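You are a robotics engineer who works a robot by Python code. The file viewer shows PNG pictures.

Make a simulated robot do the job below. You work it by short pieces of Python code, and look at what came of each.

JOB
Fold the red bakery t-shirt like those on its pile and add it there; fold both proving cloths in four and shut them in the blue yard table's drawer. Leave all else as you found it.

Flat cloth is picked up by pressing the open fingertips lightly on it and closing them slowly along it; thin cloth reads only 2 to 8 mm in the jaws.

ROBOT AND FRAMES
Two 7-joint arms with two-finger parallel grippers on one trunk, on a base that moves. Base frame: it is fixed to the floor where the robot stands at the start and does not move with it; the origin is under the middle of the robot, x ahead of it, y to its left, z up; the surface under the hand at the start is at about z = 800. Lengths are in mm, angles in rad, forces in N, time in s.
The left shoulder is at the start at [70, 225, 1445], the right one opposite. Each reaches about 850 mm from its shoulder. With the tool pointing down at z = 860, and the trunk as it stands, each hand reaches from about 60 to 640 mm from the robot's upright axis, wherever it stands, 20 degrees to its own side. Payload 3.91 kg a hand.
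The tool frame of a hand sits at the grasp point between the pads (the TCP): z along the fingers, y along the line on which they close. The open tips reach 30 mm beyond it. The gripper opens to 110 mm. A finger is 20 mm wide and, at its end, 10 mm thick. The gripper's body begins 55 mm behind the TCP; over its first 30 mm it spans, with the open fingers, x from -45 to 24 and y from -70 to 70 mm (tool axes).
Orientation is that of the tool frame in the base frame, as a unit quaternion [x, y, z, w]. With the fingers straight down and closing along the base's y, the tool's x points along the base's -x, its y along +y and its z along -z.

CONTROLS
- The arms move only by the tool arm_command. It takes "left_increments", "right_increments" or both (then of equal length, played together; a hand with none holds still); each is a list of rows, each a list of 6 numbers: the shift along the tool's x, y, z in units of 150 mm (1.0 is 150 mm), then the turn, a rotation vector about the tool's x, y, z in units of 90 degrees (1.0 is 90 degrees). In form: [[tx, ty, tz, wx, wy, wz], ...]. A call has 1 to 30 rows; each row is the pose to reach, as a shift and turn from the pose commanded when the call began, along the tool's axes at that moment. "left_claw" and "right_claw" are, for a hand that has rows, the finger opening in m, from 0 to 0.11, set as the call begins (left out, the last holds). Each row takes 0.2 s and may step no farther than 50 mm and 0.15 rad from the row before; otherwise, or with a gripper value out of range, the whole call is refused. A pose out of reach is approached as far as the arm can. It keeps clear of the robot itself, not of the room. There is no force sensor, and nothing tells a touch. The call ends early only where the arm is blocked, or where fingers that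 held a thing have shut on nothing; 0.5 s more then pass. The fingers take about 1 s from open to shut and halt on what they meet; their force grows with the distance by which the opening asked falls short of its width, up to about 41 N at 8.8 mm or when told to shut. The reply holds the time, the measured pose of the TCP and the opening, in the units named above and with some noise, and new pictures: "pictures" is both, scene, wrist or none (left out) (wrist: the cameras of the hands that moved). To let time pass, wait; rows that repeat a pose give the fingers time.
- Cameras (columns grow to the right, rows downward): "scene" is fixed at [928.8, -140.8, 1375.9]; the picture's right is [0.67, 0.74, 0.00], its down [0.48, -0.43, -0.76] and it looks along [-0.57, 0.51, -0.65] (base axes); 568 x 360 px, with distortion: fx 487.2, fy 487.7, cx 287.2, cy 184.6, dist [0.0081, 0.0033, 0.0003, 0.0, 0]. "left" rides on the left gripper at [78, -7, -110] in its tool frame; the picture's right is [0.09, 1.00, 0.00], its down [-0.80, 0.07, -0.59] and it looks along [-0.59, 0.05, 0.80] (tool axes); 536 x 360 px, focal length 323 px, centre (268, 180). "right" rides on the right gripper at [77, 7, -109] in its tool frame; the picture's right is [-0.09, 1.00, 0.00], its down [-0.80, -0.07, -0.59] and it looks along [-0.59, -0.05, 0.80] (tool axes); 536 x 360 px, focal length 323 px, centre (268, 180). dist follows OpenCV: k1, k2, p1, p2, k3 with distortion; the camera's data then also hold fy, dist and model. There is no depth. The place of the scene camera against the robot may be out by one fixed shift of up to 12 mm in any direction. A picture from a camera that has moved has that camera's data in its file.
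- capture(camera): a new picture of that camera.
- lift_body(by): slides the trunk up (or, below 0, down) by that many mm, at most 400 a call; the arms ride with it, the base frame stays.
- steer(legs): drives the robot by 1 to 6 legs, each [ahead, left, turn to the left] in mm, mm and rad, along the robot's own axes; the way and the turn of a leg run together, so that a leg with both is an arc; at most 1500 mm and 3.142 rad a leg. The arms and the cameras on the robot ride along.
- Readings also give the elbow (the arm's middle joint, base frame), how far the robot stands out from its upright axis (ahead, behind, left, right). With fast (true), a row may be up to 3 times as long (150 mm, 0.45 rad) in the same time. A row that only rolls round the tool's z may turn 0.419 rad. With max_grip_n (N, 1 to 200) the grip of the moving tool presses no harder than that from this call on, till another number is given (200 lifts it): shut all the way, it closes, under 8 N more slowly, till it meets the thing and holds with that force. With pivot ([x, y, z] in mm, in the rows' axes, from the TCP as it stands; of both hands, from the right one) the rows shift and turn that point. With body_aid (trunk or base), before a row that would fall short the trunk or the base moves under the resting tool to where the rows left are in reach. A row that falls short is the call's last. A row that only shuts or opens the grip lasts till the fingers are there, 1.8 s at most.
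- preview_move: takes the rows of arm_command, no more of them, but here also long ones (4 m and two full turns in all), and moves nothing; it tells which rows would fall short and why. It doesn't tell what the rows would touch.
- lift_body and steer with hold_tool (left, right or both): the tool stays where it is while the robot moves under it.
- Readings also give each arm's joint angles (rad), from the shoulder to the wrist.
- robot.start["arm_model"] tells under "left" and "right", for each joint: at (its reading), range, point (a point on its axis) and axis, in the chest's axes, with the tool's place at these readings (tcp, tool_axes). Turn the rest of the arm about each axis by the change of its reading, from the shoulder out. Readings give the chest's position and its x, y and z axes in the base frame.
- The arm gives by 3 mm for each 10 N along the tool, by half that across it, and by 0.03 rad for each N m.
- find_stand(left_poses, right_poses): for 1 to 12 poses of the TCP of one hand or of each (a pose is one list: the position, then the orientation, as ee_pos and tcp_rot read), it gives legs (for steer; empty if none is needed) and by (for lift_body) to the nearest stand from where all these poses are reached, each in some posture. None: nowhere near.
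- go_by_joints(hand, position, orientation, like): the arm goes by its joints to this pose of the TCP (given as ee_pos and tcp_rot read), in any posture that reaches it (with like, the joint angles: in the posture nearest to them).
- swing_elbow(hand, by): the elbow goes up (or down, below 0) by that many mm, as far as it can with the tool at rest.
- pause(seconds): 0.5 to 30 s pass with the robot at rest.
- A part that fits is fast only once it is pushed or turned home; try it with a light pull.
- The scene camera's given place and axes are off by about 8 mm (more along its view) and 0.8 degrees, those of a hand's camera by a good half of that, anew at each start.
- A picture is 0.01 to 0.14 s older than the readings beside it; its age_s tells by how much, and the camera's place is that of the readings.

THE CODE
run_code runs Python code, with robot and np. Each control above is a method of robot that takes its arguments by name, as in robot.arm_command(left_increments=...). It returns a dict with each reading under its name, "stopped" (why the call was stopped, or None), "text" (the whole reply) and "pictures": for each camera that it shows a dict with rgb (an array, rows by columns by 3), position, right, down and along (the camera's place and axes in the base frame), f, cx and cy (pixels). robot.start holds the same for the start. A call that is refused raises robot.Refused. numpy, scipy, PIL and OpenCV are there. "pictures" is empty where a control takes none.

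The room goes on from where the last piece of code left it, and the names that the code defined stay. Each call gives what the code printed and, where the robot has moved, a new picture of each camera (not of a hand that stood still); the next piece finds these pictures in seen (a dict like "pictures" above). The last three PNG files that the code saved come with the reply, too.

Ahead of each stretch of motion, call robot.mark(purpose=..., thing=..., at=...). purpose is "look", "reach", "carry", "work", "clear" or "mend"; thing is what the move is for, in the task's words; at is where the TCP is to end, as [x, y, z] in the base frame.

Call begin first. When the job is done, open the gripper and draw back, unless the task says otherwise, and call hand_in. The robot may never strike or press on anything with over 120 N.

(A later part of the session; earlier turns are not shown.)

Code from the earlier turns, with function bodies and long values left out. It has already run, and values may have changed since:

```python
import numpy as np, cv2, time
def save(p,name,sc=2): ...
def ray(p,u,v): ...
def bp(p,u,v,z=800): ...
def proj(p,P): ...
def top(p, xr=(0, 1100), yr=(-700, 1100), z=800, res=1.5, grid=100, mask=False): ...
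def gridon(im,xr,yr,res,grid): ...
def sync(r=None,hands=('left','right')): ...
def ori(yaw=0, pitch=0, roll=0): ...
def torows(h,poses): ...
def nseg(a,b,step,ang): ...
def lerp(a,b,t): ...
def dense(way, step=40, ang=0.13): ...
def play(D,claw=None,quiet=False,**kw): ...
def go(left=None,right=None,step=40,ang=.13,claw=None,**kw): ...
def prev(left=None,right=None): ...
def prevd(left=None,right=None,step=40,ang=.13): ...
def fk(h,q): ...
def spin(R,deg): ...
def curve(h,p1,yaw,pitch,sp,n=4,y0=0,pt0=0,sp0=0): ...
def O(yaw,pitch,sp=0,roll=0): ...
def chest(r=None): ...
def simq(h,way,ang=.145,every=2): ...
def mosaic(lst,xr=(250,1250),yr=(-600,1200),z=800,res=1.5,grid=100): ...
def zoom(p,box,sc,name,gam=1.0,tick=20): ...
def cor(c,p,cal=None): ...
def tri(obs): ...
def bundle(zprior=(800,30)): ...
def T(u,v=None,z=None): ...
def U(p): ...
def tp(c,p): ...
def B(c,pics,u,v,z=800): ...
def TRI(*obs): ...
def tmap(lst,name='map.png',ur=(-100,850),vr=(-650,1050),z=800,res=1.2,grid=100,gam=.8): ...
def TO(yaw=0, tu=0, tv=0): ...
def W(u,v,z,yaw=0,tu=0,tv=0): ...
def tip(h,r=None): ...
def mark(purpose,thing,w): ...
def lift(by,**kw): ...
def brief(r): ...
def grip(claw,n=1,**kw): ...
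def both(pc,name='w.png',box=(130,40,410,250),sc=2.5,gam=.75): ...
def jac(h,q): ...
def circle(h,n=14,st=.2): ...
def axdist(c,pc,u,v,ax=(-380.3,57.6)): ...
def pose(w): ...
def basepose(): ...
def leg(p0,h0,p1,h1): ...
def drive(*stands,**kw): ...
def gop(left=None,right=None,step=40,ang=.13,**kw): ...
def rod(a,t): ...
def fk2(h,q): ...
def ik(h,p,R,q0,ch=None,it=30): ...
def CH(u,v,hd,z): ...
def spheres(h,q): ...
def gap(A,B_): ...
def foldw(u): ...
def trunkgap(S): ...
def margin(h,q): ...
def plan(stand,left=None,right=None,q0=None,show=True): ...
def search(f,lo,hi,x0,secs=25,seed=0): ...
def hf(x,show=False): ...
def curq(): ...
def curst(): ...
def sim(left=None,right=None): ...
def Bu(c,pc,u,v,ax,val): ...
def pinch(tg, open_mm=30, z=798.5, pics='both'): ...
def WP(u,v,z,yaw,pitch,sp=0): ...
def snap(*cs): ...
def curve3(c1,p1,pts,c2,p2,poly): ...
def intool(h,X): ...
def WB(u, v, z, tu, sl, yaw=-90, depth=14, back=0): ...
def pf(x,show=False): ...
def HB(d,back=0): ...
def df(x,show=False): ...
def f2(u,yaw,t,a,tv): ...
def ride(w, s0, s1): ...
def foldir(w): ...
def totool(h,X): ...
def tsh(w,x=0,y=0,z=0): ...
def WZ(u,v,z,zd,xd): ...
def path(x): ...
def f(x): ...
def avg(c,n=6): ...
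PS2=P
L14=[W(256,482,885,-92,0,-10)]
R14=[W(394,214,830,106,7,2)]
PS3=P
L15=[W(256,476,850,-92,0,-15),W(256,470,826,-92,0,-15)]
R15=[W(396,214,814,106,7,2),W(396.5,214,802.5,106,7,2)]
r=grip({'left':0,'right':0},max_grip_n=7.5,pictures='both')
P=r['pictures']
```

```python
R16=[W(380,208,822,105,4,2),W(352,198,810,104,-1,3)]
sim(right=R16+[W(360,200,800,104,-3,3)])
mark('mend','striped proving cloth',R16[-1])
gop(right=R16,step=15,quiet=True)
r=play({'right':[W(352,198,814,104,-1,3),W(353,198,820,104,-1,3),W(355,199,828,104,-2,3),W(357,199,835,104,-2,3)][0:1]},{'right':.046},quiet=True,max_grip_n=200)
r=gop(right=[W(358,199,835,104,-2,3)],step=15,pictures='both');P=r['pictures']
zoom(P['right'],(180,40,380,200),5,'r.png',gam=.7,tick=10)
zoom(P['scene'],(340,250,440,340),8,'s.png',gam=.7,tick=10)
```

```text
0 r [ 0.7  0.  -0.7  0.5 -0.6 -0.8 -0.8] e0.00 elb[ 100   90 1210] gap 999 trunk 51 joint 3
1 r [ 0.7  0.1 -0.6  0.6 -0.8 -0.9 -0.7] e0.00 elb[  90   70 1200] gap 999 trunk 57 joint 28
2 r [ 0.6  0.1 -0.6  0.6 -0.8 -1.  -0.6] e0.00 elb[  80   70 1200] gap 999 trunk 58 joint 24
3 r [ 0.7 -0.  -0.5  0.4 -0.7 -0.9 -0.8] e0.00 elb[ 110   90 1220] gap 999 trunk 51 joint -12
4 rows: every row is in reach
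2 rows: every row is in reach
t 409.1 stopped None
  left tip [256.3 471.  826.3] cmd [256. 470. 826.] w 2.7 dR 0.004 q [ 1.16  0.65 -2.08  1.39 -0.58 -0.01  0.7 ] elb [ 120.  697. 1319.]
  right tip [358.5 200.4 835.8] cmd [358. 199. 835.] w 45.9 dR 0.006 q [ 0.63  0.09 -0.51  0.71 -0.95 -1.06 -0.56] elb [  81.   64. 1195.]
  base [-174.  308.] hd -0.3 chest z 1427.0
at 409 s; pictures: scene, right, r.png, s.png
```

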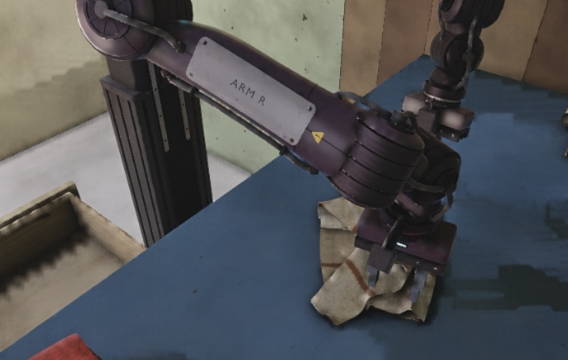

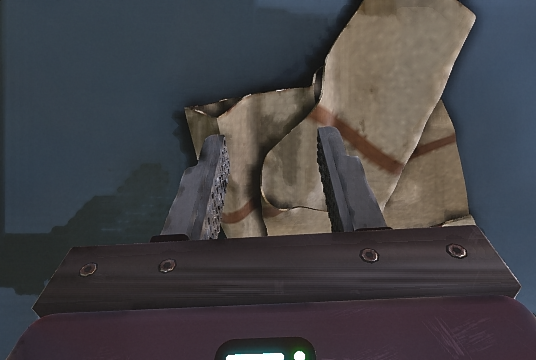

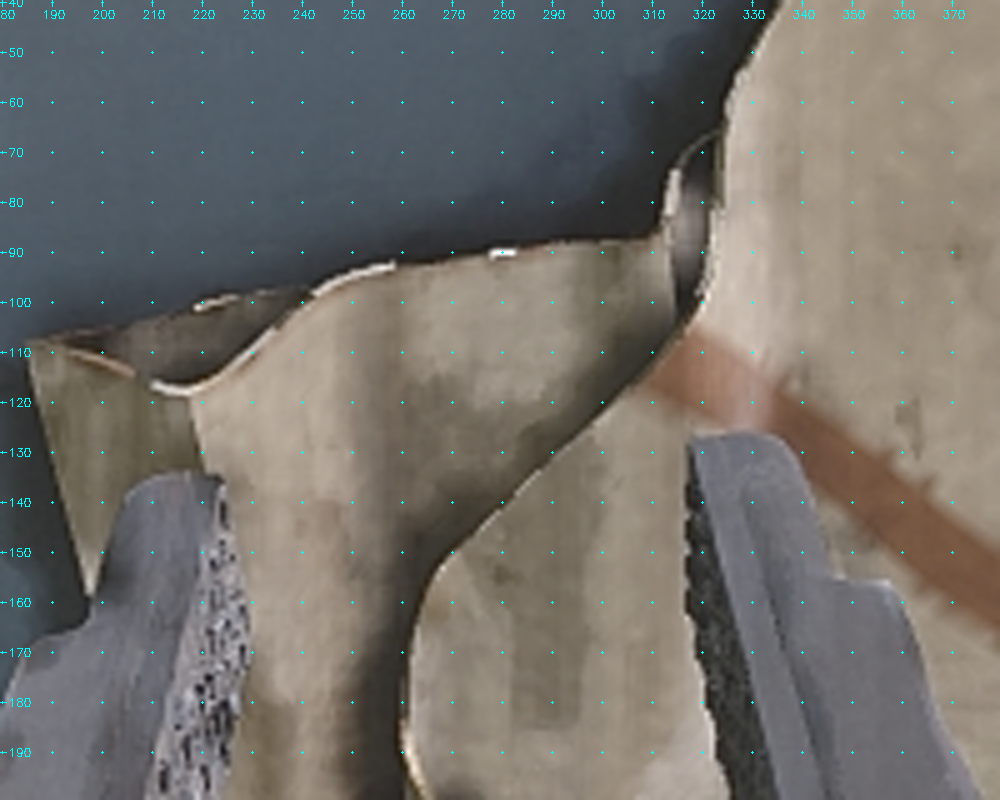

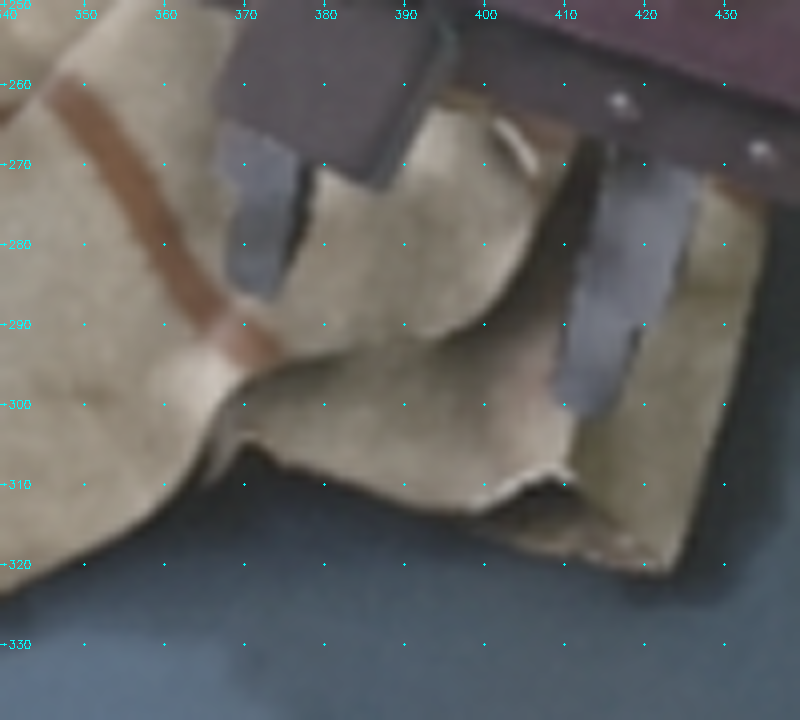

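```python
Bc,e=TRI(('right',P,186,108),('scene',P,423.5,321));print(Bc,e, TRI(('right',P,217,118),('scene',P,410,308)),B('right',P,198,160,Bc[2]))
d=np.array([np.cos(np.radians(106)),np.sin(np.radians(106))]);n=np.array([-d[1],d[0]])
c=Bc[:2]+13*d+11*n;print(c)
for tu,tv in [(0,3),(0,12),(2,12)]:
    w=[W(c[0]-5,c[1],835,106,tu,tv),W(*c,802,106,tu,tv)];sim(right=w);prevd(right=w)
```

```text
[407.6 201.3 808. ] 1.9 (array([388. , 193.3, 828.6]), np.float64(1.7)) [399.3 236.1 808. ]
[393.44283572 210.76439113]
0 r [ 0.6  0.1 -0.5  0.7 -0.9 -1.  -0.6] e0.00 elb[  90   70 1200] gap 999 trunk 58 joint 31
1 r [ 0.8  0.  -0.5  0.5 -0.8 -1.  -0.7] e0.00 elb[ 110   90 1220] gap 999 trunk 52 joint 1
2 r [ 0.9 -0.1 -0.4  0.1 -0.4 -0.9 -1.2] e0.00 elb[ 130  120 1250] gap 999 trunk 41 joint -52
2 rows: every row is in reach
0 r [ 0.6  0.1 -0.5  0.7 -0.9 -1.  -0.6] e0.00 elb[  90   70 1200] gap 999 trunk 58 joint 31
1 r [ 0.8  0.  -0.4  0.4 -0.9 -0.9 -0.8] e0.00 elb[ 110   80 1220] gap 999 trunk 56 joint -1
2 r [ 0.8 -0.1 -0.2  0.1 -0.5 -0.9 -1.3] e0.00 elb[ 120  100 1240] gap 999 trunk 47 joint -47
3 rows: every row is in reach
0 r [ 0.6  0.1 -0.5  0.7 -0.9 -1.  -0.6] e0.00 elb[  90   70 1200] gap 999 trunk 58 joint 31
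1 r [ 0.7  0.1 -0.5  0.5 -0.9 -0.8 -0.7] e0.00 elb[ 100   70 1210] gap 999 trunk 58 joint 14
2 r [ 0.8 -0.  -0.4  0.1 -0.6 -0.7 -1. ] e0.00 elb[ 130  100 1240] gap 999 trunk 49 joint -45
3 rows: every row is in reach
at 409 s; pictures: scene
```

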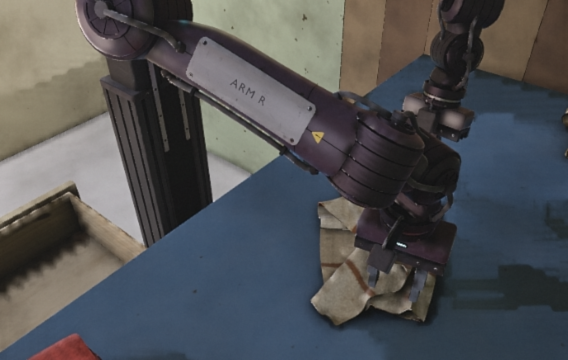

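```python
c=Bc[:2]+13*d+16*n;print(c)
mark('mend','striped proving cloth',W(*c,802,106,-2,2))
r=lift(-88,hold_tool='both');brief(r)
w=[W(c[0],c[1],834,106,-2,2),W(*c,814,106,-2,2),W(*c,802,106,-2,2)];sim(right=w)
r=gop(right=w,step=[18,12,6],pictures='wrist');P=r['pictures']
zoom(P['right'],(180,40,380,200),5,'r.png',gam=.7,tick=10)
```

```text
[388.63652724 209.38620435]
t 411.0 stopped None
  left tip [256.6 471.  826.3] cmd [256.6 471.  826.3] w 2.7 dR 0.000 q [ 1.36  0.79 -2.07  1.66 -0.73 -0.04  0.8 ] elb [ 112.  730. 1283.]
  right tip [358.  199.9 835.9] cmd [358.  199.9 835.9] w 45.9 dR 0.000 q [ 0.62  0.04 -0.25  0.92 -1.42 -1.33 -0.23] elb [  81.   72. 1106.]
  base [-174.  308.] hd -0.3 chest z 1338.8
0 r [ 0.6  0.  -0.3  0.9 -1.4 -1.3 -0.3] e0.00 elb[  80   70 1110] gap 999 trunk 57 joint 66
1 r [ 0.8  0.  -0.3  0.7 -1.2 -1.3 -0.4] e0.00 elb[ 110   80 1130] gap 999 trunk 54 joint 38
2 r [ 0.8  0.  -0.4  0.7 -1.1 -1.2 -0.5] e0.00 elb[ 110   80 1130] gap 999 trunk 55 joint 31
3 r [ 0.8  0.  -0.4  0.6 -1.  -1.2 -0.6] e0.00 elb[ 110   80 1130] gap 999 trunk 54 joint 26
6 rows: every row is in reach
t 412.6 stopped None
  left tip [256.3 471.2 826.4] cmd [256.6 471.  826.3] w 2.7 dR 0.003 q [ 1.36  0.79 -2.07  1.66 -0.73 -0.04  0.79] elb [ 112.  730. 1283.]
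  right tip [388.9 209.7 803.2] cmd [388.6 209.4 802. ] w 45.9 dR 0.009 q [ 0.73  0.02 -0.39  0.66 -1.04 -1.21 -0.57] elb [ 105.   80. 1128.]
  base [-174.  308.] hd -0.3 chest z 1339.1
at 413 s; pictures: scene, right, r.png
```

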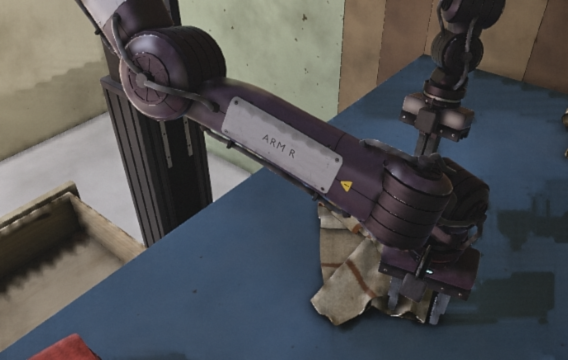

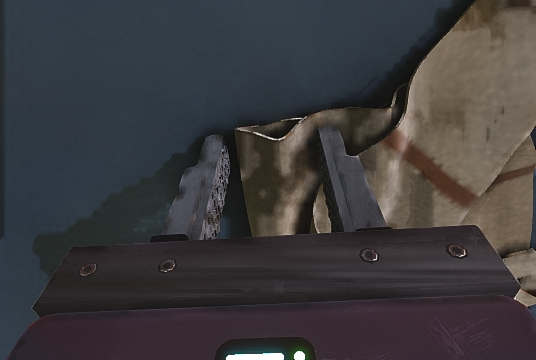

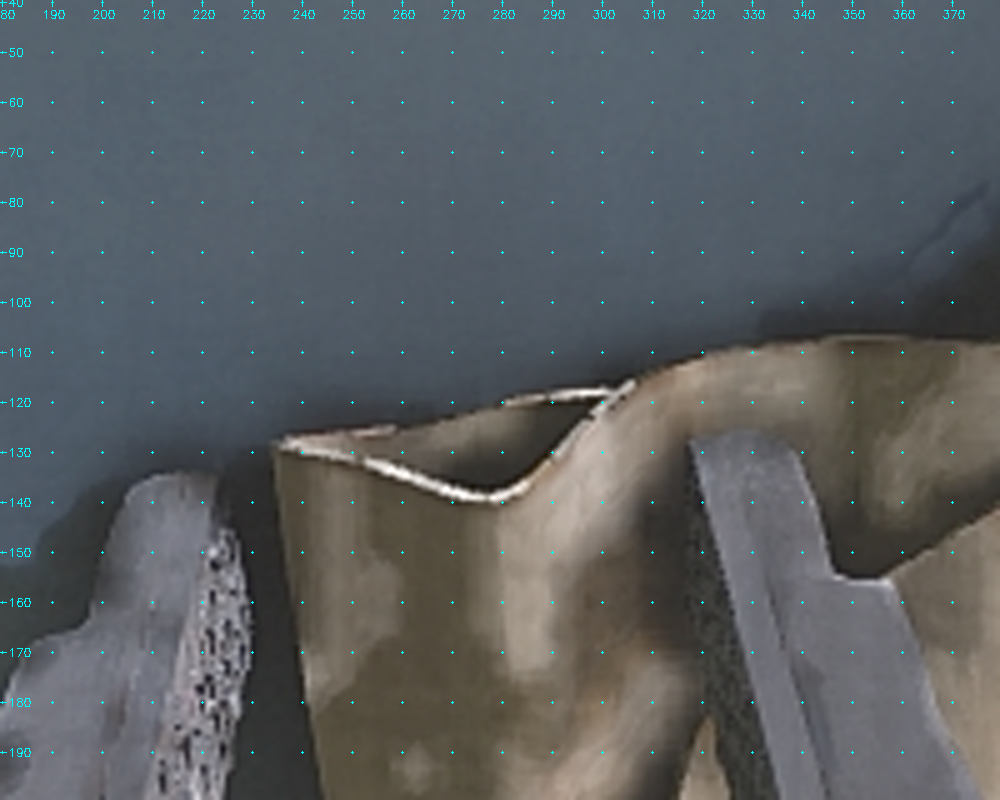

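```python
r=grip({'right':0},max_grip_n=7.5,pictures='wrist');P=r['pictures']
zoom(P['right'],(180,40,380,240),4,'r.png',gam=.7,tick=10)
L17=[W(285,485,920,-140,4,-17),W(345,490,1020,-205,12,-24),W(420,470,1110,-270,18,-35)]
R17=[W(400,200,900,100,12,2),W(415,175,1005,95,24,0),W(420,150,1095,90,32,0)]
sim(left=L17,right=R17);prevd(left=L17,right=R17)
for a,b in zip(L17,R17):print(np.linalg.norm(a[0]+a[1].apply([0,0,30])-b[0]-b[1].apply([0,0,30])))
```

```text
t 415.7 stopped None
  left tip [256.6 471.1 826.2] cmd [256.6 471.  826.3] w 2.7 dR 0.003 q [ 1.36  0.79 -2.07  1.66 -0.73 -0.04  0.79] elb [ 113.  730. 1283.]
  right tip [389.2 209.5 803.4] cmd [388.6 209.4 802. ] w 3.8 dR 0.011 q [ 0.74  0.02 -0.39  0.66 -1.04 -1.21 -0.57] elb [ 106.   81. 1129.]
  base [-174.  308.] hd -0.3 chest z 1339.0
0 l [ 1.4  0.8 -2.1  1.6 -0.7 -0.   0.8] e0.00 elb[ 110  730 1280] | r [ 0.7  0.  -0.4  0.6 -1.  -1.2 -0.6] e0.00 elb[ 110   80 1130] gap 229 trunk 54 joint 28
1 l [ 1.7  0.9 -2.2  1.8 -0.8  0.1  0. ] e0.00 elb[ 100  750 1350] | r [ 0.6  0.1 -0.2  1.2 -1.3 -1.4 -0.2] e0.00 elb[  70   70 1100] gap 216 trunk 57 joint 55
2 l [ 2.   1.  -2.3  1.8 -0.7  0.2 -1.1] e0.00 elb[  70  770 1400] | r [ 0.5 -0.1  0.1  1.5 -1.5 -1.7 -0.3] e0.00 elb[  50  120 1090] gap 217 trunk 35 joint -8
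3 l [ 2.1  0.9 -2.4  1.7 -0.5  0.5 -2.1] e0.00 elb[  80  750 1430] | r [ 0.5 -0.3  0.3  1.7 -1.4 -1.9 -0.5] e0.00 elb[  50  170 1100] gap 252 trunk 9 joint -29
25 rows: left hand would fall short: row 25 (row 25: joint 5, 7 at its end (1 is at the shoulder); short by 1.0 mm and 0.559 rad; another posture of the arm reaches the last pose; with body_aid the robot looks for a place from which the rows are in reach)
307.97727188868987
323.03250610426187
320.35136959282687
at 416 s; pictures: scene, right, r.png
```

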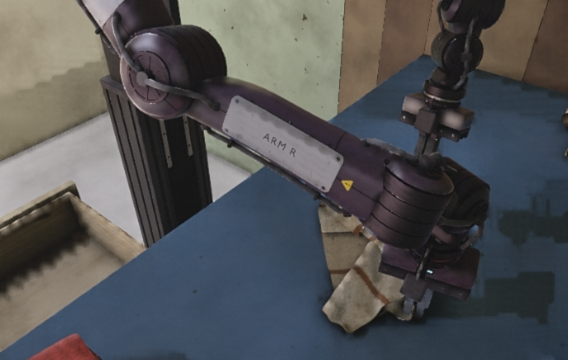

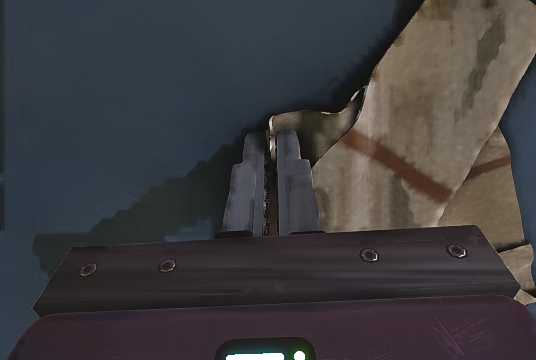

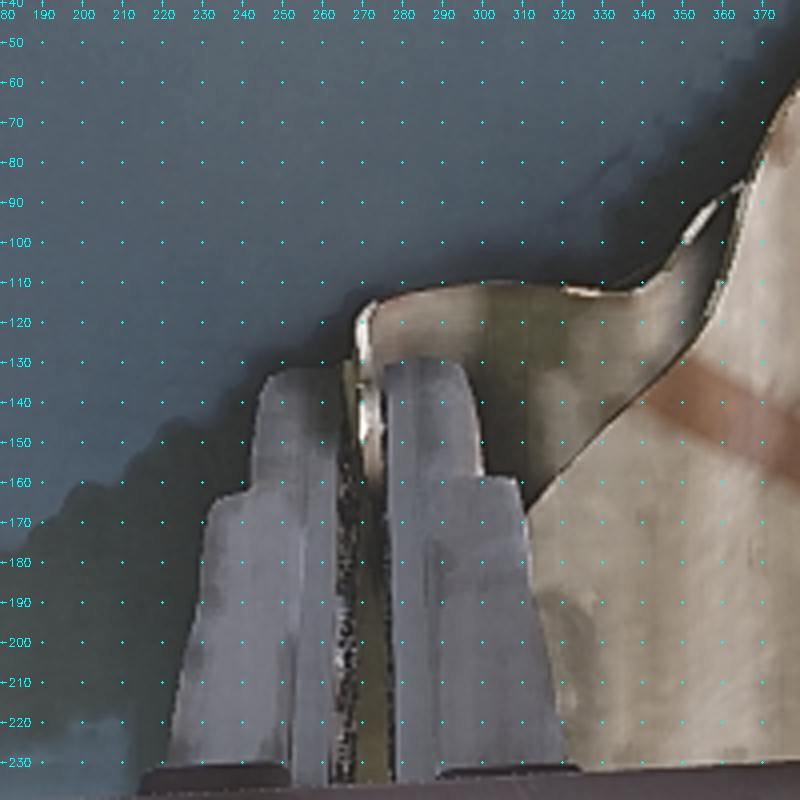

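```python
def tipd(a,b):return round(float(np.linalg.norm(a[0]+a[1].apply([0,0,30])-b[0]-b[1].apply([0,0,30]))))
L17=[W(290,478,920,-135,4,-17),W(355,475,1020,-190,10,-24),W(425,455,1090,-245,14,-32)]
R17=[W(400,200,900,100,16,0),W(415,175,1005,95,30,-5),W(425,150,1080,90,38,-6)]
L18=[W(400,455,1000,-245,14,-32),W(230,455,850,-245,10,-32),W(195,455,830,-245,8,-32)]
R18=[W(400,150,990,90,30,-4),W(230,150,840,90,10,0),W(195,150,820,90,4,0)]
sim(left=L17+L18,right=R17+R18);prevd(left=L17,right=R17);prevd(left=L17+L18,right=R17+R18)
print([tipd(a,b) for a,b in zip(L17,R17)])
```

```text
0 l [ 1.4  0.8 -2.1  1.6 -0.7 -0.   0.8] e0.00 elb[ 110  730 1280] | r [ 0.7  0.  -0.4  0.6 -1.  -1.2 -0.6] e0.00 elb[ 110   80 1130] gap 229 trunk 54 joint 28
1 l [ 1.6  0.9 -2.2  1.8 -0.8  0.1  0.1] e0.00 elb[ 100  750 1350] | r [ 0.5  0.1 -0.3  1.3 -1.2 -1.4 -0.2] e0.00 elb[  60   50 1090] gap 205 trunk 58 joint 60
2 l [ 1.9  0.9 -2.2  1.8 -0.7  0.3 -0.8] e0.00 elb[  90  750 1400] | r [ 0.5  0.1 -0.2  1.6 -1.3 -1.6 -0.1] e0.00 elb[  50   60 1080] gap 198 trunk 62 joint 23
3 l [ 2.   0.8 -2.3  1.6 -0.5  0.5 -1.7] e0.00 elb[ 100  730 1430] | r [ 0.5  0.  -0.1  1.8 -1.4 -1.7 -0.2] e0.00 elb[  50   80 1080] gap 211 trunk 55 joint 2
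4 l [ 1.9  0.8 -2.3  1.6 -0.4  0.4 -1.7] e0.00 elb[ 110  730 1390] | r [ 0.4  0.2 -0.2  1.7 -1.3 -1.5 -0.1] e0.00 elb[  30   30 1070] gap 245 trunk 61 joint 17
5 l [ 1.6  0.9 -2.5  1.9 -0.1  0.  -1.9] e0.00 elb[  90  760 1320] | r [-0.   0.1 -0.1  1.8 -1.4 -1.4 -0. ] e0.00 elb[ -90   40 1040] gap 245 trunk 60 joint 26
6 l [ 1.5  0.9 -2.5  1.9 -0.1  0.  -2. ] e0.00 elb[  90  760 1310] | r [-0.1 -0.   0.   1.7 -1.4 -1.6 -0.2] e0.00 elb[-120   80 1040] gap 246 trunk 54 joint 21
22 rows: every row is in reach
32 rows: every row is in reach
[300, 306, 305]
at 416 s; pictures: scene
```

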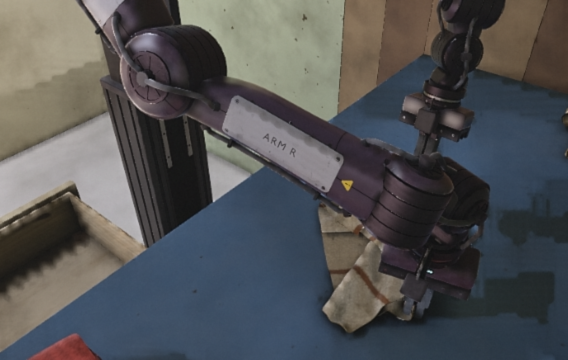

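```python
mark('mend','striped proving cloth',R17[-1])
r=gop(left=L17,right=R17,step=30,max_grip_n=200,pictures='both');time.sleep(1);P=snap()
zoom(P['scene'],(330,0,568,340),3,'s.png',gam=.75,tick=20)
```

```text
22 rows: every row is in reach
t 420.6 stopped None
  left tip [ 425.4  454.  1088.8] cmd [ 425.  455. 1090.] w 2.7 dR 0.007 q [ 1.95  0.83 -2.15  1.6  -0.65  0.44 -1.76] elb [  99.  739. 1409.]
  right tip [ 426.7  150.1 1079.3] cmd [ 425.  150. 1080.] w 3.8 dR 0.006 q [ 0.45  0.02 -0.09  1.81 -1.22 -1.66 -0.3 ] elb [  39.   74. 1078.]
  base [-174.  308.] hd -0.3 chest z 1339.1
at 422 s; pictures: scene, right, left, s.png
```

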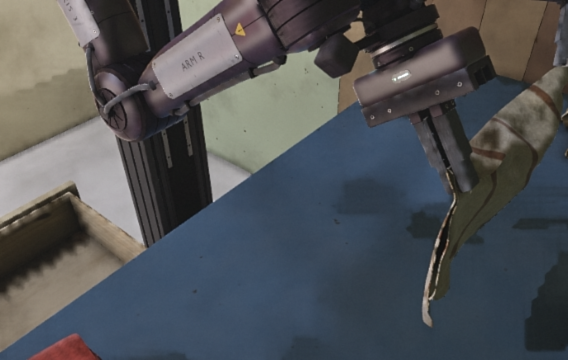

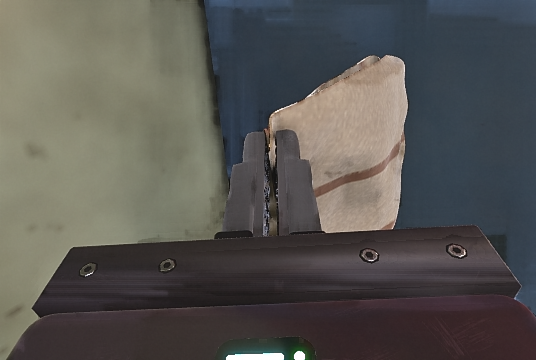

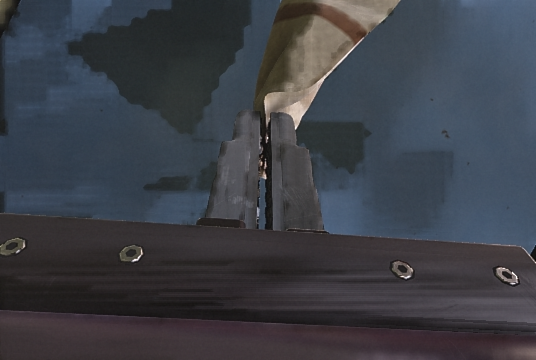

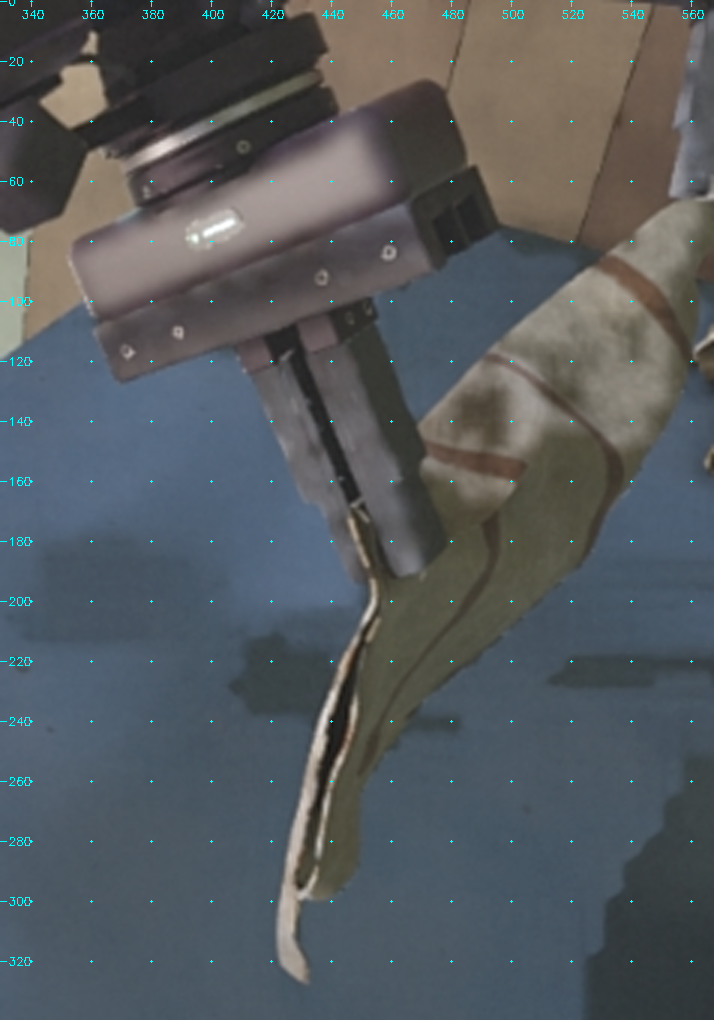

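```python
time.sleep(2)
P={c:avg(c,3) for c in('scene','right','left')}
zoom(P['scene'],(400,190,500,340),7,'s.png',gam=.75,tick=10)
zoom(P['right'],(260,30,430,240),5,'r.png',gam=.75,tick=10)
zoom(P['left'],(200,0,430,170),5,'l.png',gam=.7,tick=10)
```

```text
at 422 s; pictures: s.png, r.png, l.png
```

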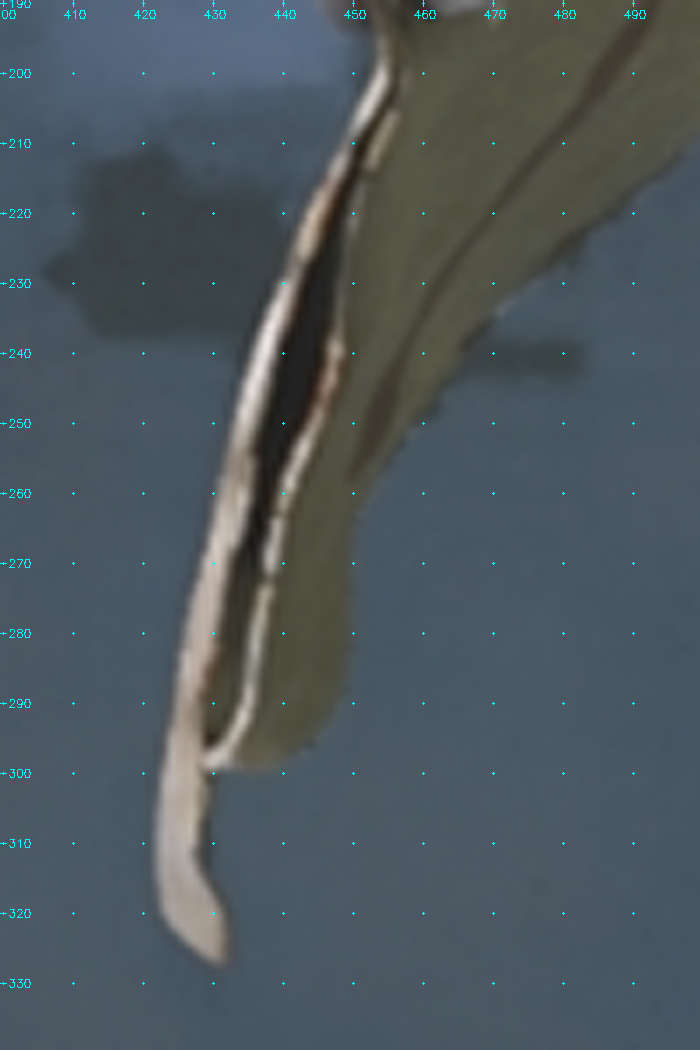

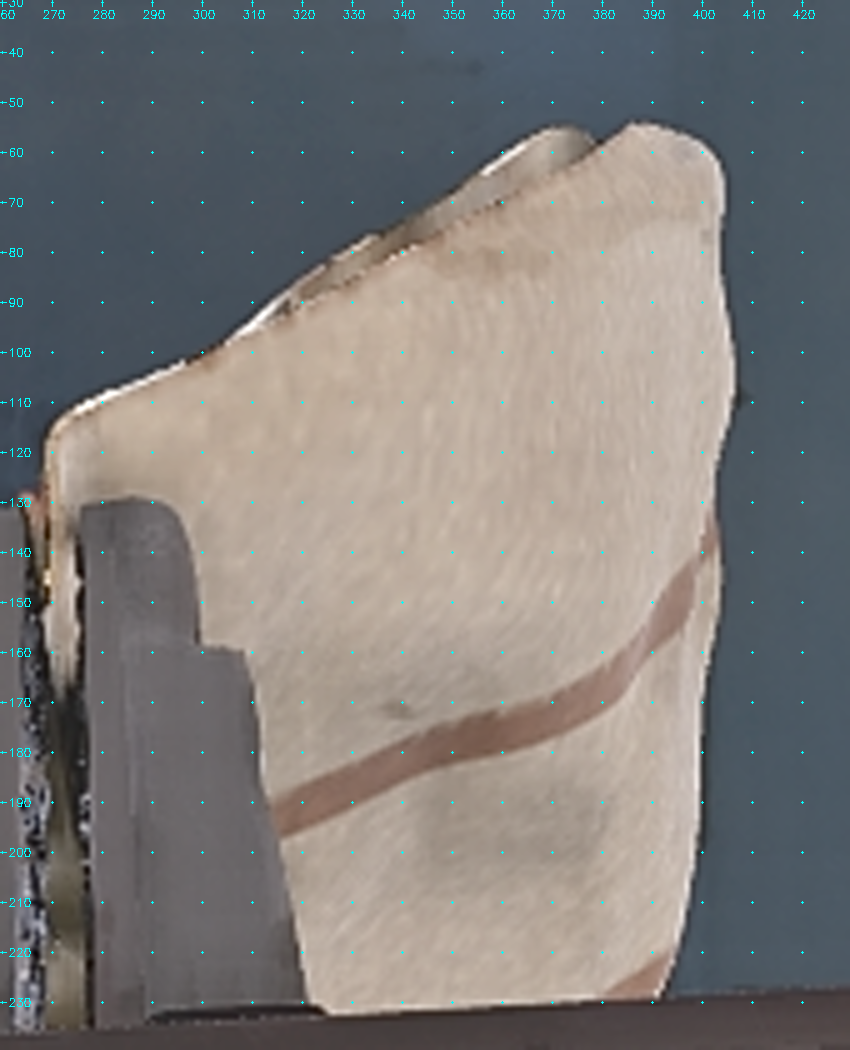

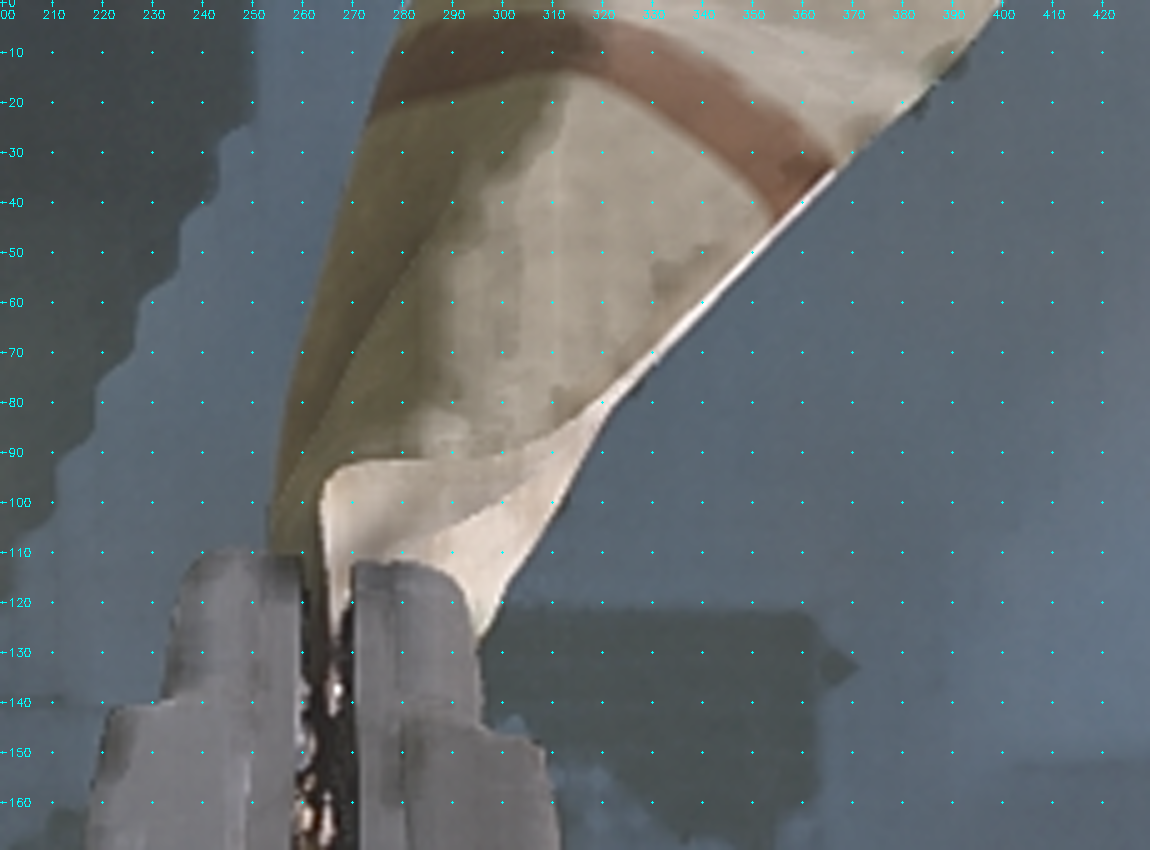

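```python
print(TRI(('scene',P,431,327),('right',P,388,54)),TRI(('scene',P,432,297),('right',P,372,55)))
L18=[W(400,455,1010,-245,14,-32),W(240,455,860,-245,14,-32),W(162,455,828,-245,14,-32)]
R18=[W(400,148,1000,90,34,-4),W(240,146,850,90,26,0),W(162,146,819,90,26,0)]
sim(left=L18,right=R18)
mark('mend','striped proving cloth',R18[-1])
r=gop(left=L18,right=R18,step=25,pictures='both');P={'scene':avg('scene')}
zoom(P['scene'],(200,100,500,360),3.5,'s.png',gam=.75,tick=20)
tmap([('scene',P)],'m.png',ur=(80,500),vr=(50,560),z=806,res=.5,grid=50,gam=.75)
```

```text
(array([435.3, 134.4, 897.5]), np.float64(0.2)) (array([428.2, 126.3, 953.5]), np.float64(1.3))
0 l [ 1.9  0.8 -2.2  1.6 -0.6  0.5 -1.8] e0.00 elb[ 100  740 1410] | r [ 0.5  0.  -0.1  1.8 -1.2 -1.6 -0.3] e0.00 elb[  40   70 1080] gap 248 trunk 58 joint 6
1 l [ 1.8  0.8 -2.2  1.6 -0.5  0.3 -1.8] e0.00 elb[ 100  740 1380] | r [ 0.4  0.3 -0.3  1.8 -1.1 -1.4 -0.1] e0.00 elb[  10    0 1080] gap 250 trunk 66 joint 27
2 l [ 1.5  1.  -2.4  1.9 -0.2 -0.  -2. ] e0.00 elb[  70  770 1310] | r [ 0.1  0.8 -0.8  2.  -0.6 -1.1 -0.1] e0.00 elb[ -70 -120 1120] gap 254 trunk 86 joint 65
3 l [ 1.3  1.1 -2.4  2.  -0.  -0.1 -2.2] e0.00 elb[  50  790 1290] | r [ 0.1  1.  -1.2  2.1  0.  -1.1 -0.2] e0.00 elb[ -80 -150 1150] gap 260 trunk 121 joint 86
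17 rows: every row is in reach
t 426.9 stopped None
  left tip [161.5 455.  828.1] cmd [162. 455. 828.] w 2.7 dR 0.003 q [ 1.14  1.16 -2.17  1.99 -0.13 -0.16 -2.24] elb [  15.  798. 1272.]
  right tip [161.9 146.  819.8] cmd [162. 146. 819.] w 3.8 dR 0.006 q [ 0.08  0.95 -1.13  2.09  0.01 -1.09 -0.27] elb [ -87. -153. 1152.]
  base [-174.  308.] hd -0.3 chest z 1339.5
at 427 s; pictures: scene, right, left, s.png, m.png
```

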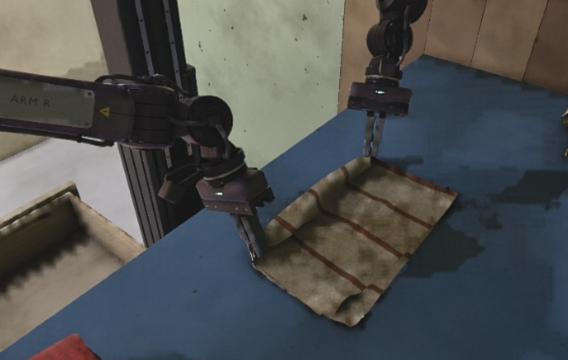

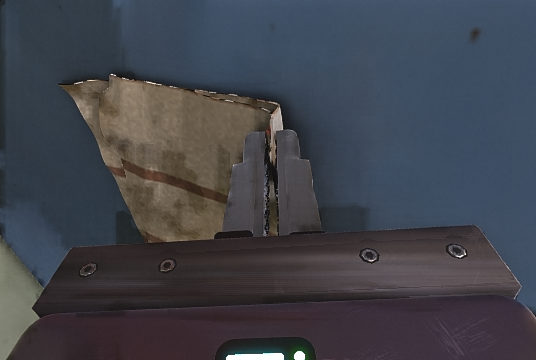

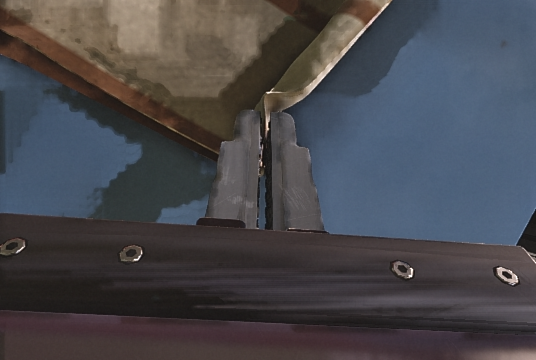

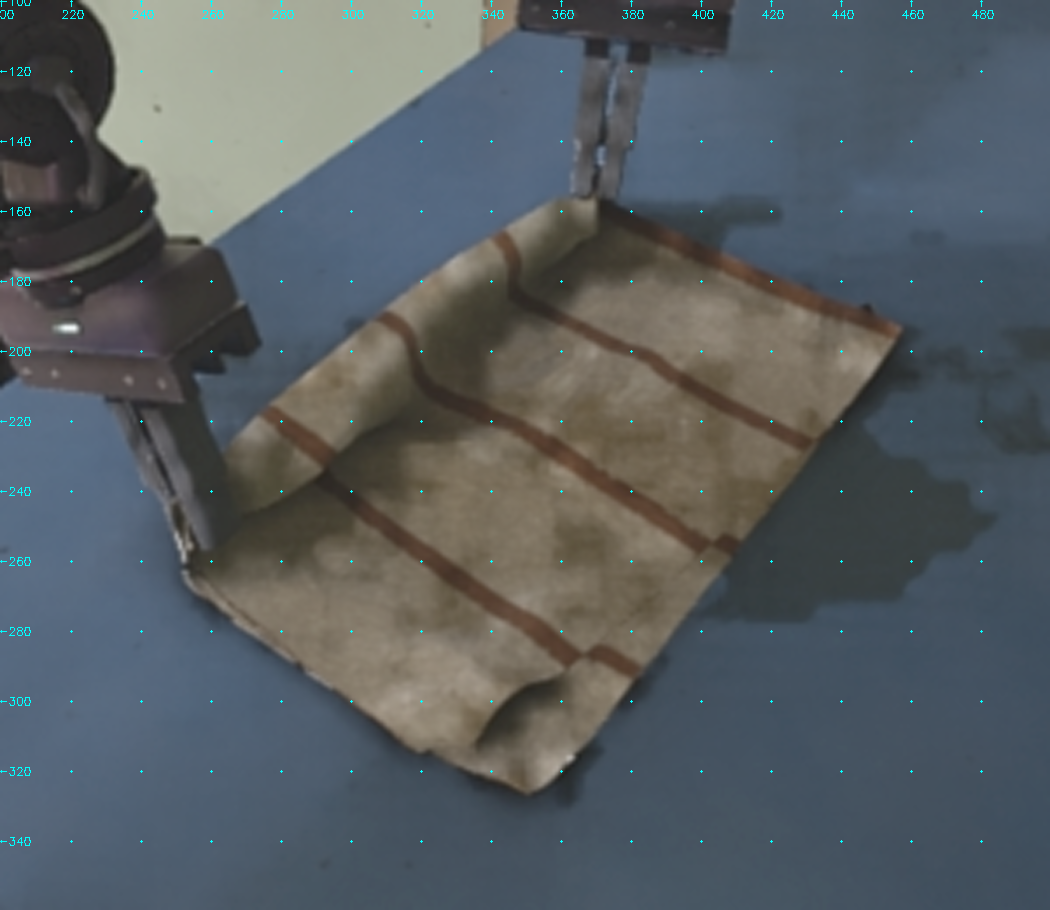

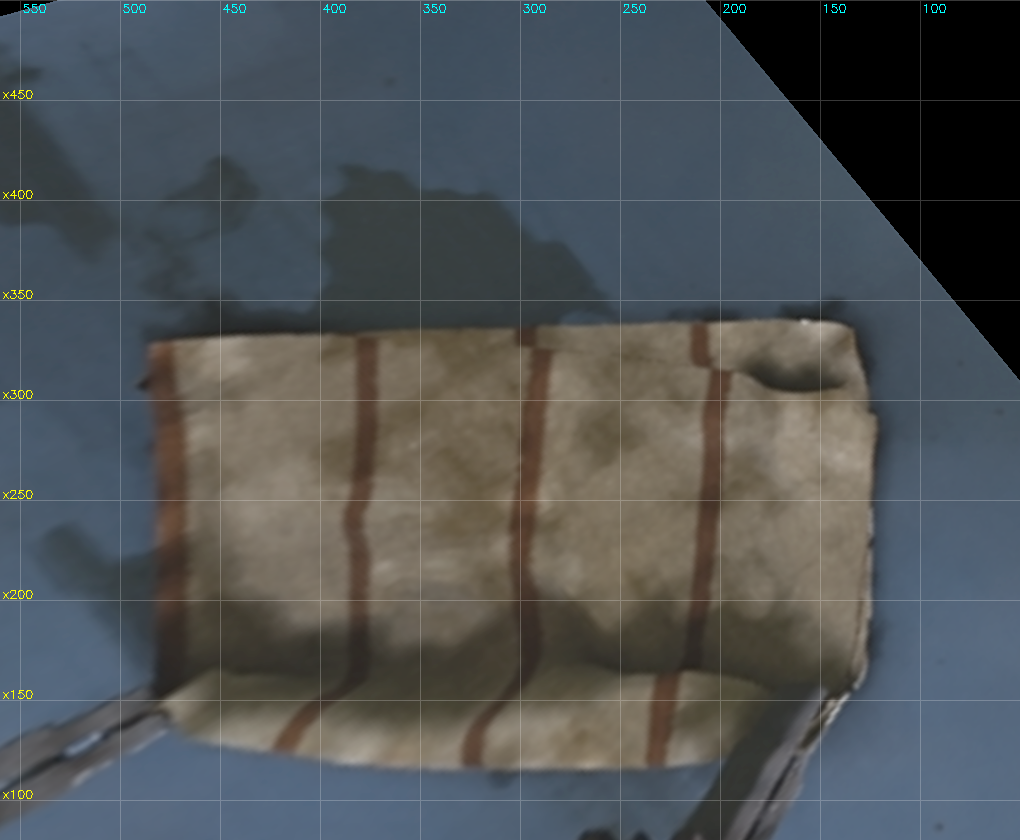

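```python
L19=[W(145,470,865,-240,14,-28),W(240,400,900,-205,6,-14),W(325,306,850,-180,0,-4)]
R19=[W(128,146,850,88,26,0),W(130,215,885,45,24,0),W(145,304,860,0,22,0)]
L20=[W(328,306,803,-180,0,0),W(328,300,900,-180,2,-4),W(335,290,1030,-180,6,-8)]
R20=[W(150,306,803,0,22,0),W(155,300,900,0,24,0),W(162,290,1030,0,34,0)]
q2,_=sim(left=L19+L20,right=R19+R20);prevd(left=L19+L20,right=R19+R20);
```

```text
0 l [ 1.1  1.1 -2.2  2.  -0.1 -0.2 -2.2] e0.00 elb[  20  800 1270] | r [ 0.1  0.9 -1.1  2.1  0.  -1.1 -0.3] e0.00 elb[ -90 -150 1150] gap 260 trunk 124 joint 86
1 l [ 1.2  1.3 -2.2  2.1 -0.3 -0.3 -2.2] e0.00 elb[ -10  810 1300] | r [ 0.1  1.  -1.2  2.2  0.2 -1.1 -0.3] e0.00 elb[ -90 -170 1170] gap 273 trunk 89 joint 56
2 l [ 1.4  0.8 -1.9  1.9 -0.9 -0.3 -1. ] e0.00 elb[ 120  720 1290] | r [ 0.2  0.8 -1.4  2.2  0.6 -1.4  0.1] e0.00 elb[ -60 -120 1120] gap 134 trunk 51 joint 53
3 l [ 1.3  0.1 -1.8  1.1 -1.1 -0.1 -0.6] e0.00 elb[ 180  550 1250] | r [ 0.3  0.4 -1.5  1.9  0.9 -1.5  0.6] e0.00 elb[ -20  -20 1070] gap 110 trunk 56 joint 36
4 l [ 1.2 -0.  -1.9  0.9 -1.1 -0.1 -0.7] e0.00 elb[ 170  510 1230] | r [ 0.1  0.3 -1.3  1.8  0.8 -1.3  0.5] e0.00 elb[ -80    0 1050] gap 133 trunk 46 joint 57
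5 l [ 1.4  0.2 -1.8  1.2 -1.2 -0.1 -0.5] e0.00 elb[ 190  560 1270] | r [ 0.5  0.4 -1.7  2.   1.1 -1.6  0.6] e0.00 elb[  30  -30 1090] gap 128 trunk 55 joint 10
6 l [ 1.5  0.3 -1.6  1.5 -1.4 -0.1 -0.4] e0.00 elb[ 190  590 1330] | r [ 1.1  0.4 -2.   2.4  1.  -1.9  1. ] e0.00 elb[ 130  -30 1200] gap 133 trunk 23 joint 16
24 rows: every row is in reach
at 427 s; pictures: scene
```

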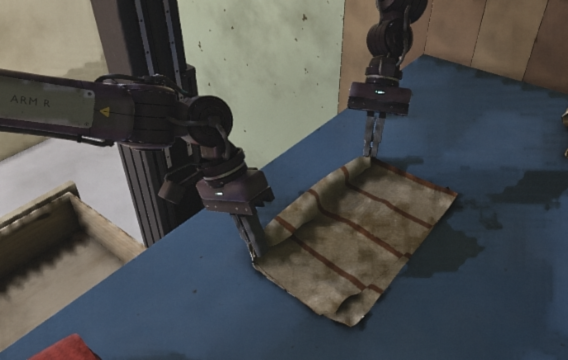

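```python
mark('reach','striped proving cloth',R20[0])
grip({'left':.024,'right':.024},quiet=True)
r=gop(left=L19,right=R19,step=30,pictures='both',claw={'left':.036,'right':.036});P=snap();P['scene']=avg('scene');PF1=P
tmap([('scene',P)],'m.png',ur=(80,400),vr=(80,540),z=806,res=.45,grid=50,gam=.75)
both(P,box=(100,0,440,240),sc=2)
```

```text
15 rows: every row is in reach
t 432.5 stopped None
  left tip [323.5 306.  849.3] cmd [325. 306. 850.] w 35.9 dR 0.009 q [ 1.26  0.14 -1.77  1.12 -1.16 -0.13 -0.6 ] elb [ 179.  552. 1245.]
  right tip [144.9 303.5 860.3] cmd [145. 304. 860.] w 35.9 dR 0.007 q [ 0.3   0.43 -1.5   1.97  0.83 -1.5   0.67] elb [ -26.  -27. 1072.]
  base [-174.  308.] hd -0.3 chest z 1339.5
at 433 s; pictures: scene, right, left, m.png, w.png
```

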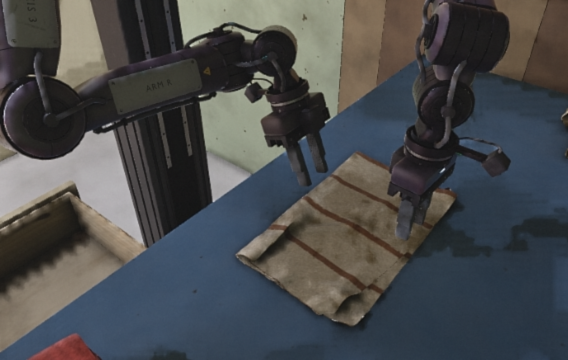

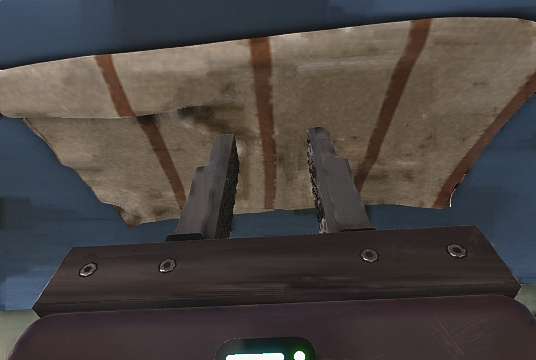

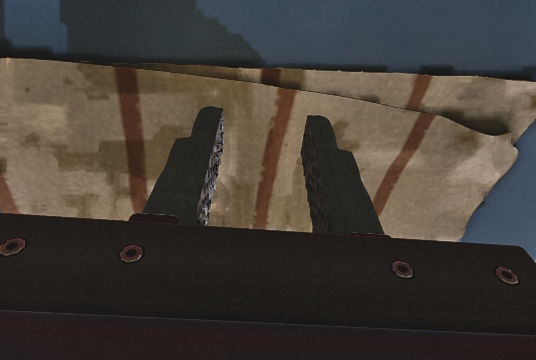

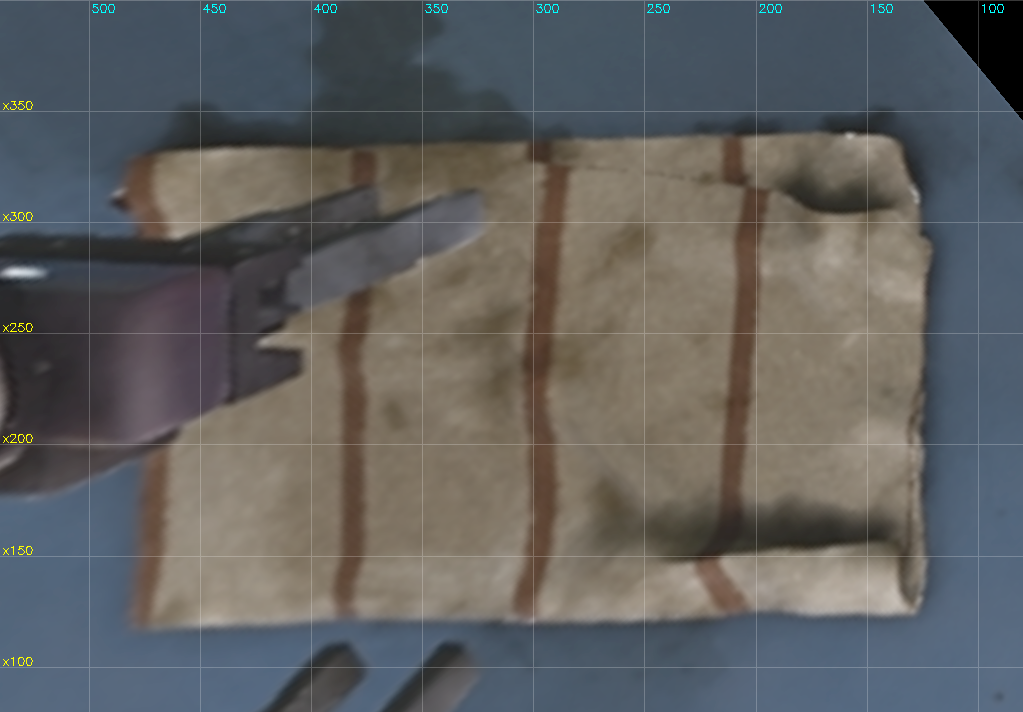

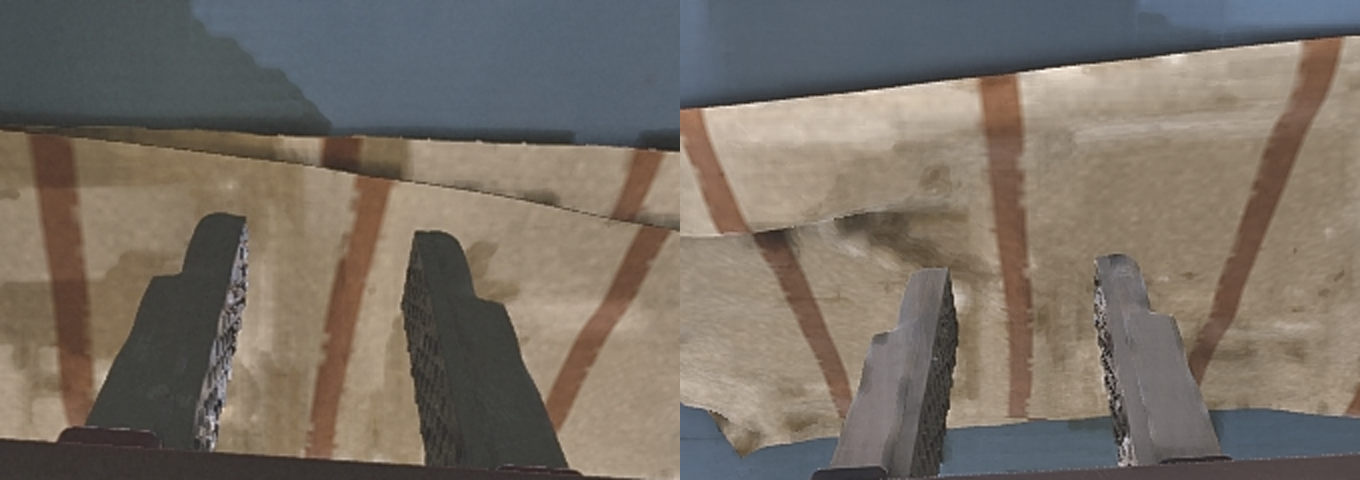

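```python
for b in [(230,66),(270,68),(310,70)]:print('bottom',B('left',P,*b,802))
for b in [(230,78),(270,86),(310,94)]:print('top',B('left',P,*b,805))
print(TRI(('left',P,287,89),('scene',P,401,257)),TRI(('left',P,271,68),('scene',P,410,255)))
print('fold',B('right',P,260,37,807), B('right',P,290,35,807))
prevd(left=[W(323,302,815,-180,-6,0),W(323,302,801,-180,-6,0)],right=[W(137,302,815,0,20,0),W(139,302,804,0,20,0)])
sim(left=[W(323,302,801,-180,-6,0)],right=[W(139,302,804,0,20,0)]);
```

```text
bottom [336.7 323.9 802. ]
bottom [337.  301.9 802. ]
bottom [337.4 279.2 802. ]
top [331.1 323.8 805. ]
top [327.9 301.2 805. ]
top [324.6 277.6 805. ]
(array([325.3, 290.8, 801.9]), np.float64(0.5)) (array([336. , 301.4, 803.7]), np.float64(3.0))
fold [116.7 301.2 807. ] [117.1 317.4 807. ]
3 rows: every row is in reach
0 l [ 1.3  0.1 -1.8  1.1 -1.2 -0.1 -0.6] e0.00 elb[ 180  550 1250] | r [ 0.3  0.4 -1.5  2.   0.8 -1.5  0.7] e0.00 elb[ -30  -30 1070] gap 135 trunk 59 joint 36
1 l [ 1.2 -0.1 -1.9  0.6 -1.2  0.  -0.8] e0.00 elb[ 160  470 1220] | r [ 0.1  0.4 -1.3  1.8  0.8 -1.3  0.6] e0.00 elb[ -80  -10 1050] gap 147 trunk 36 joint 26
at 433 s; pictures: scene
```

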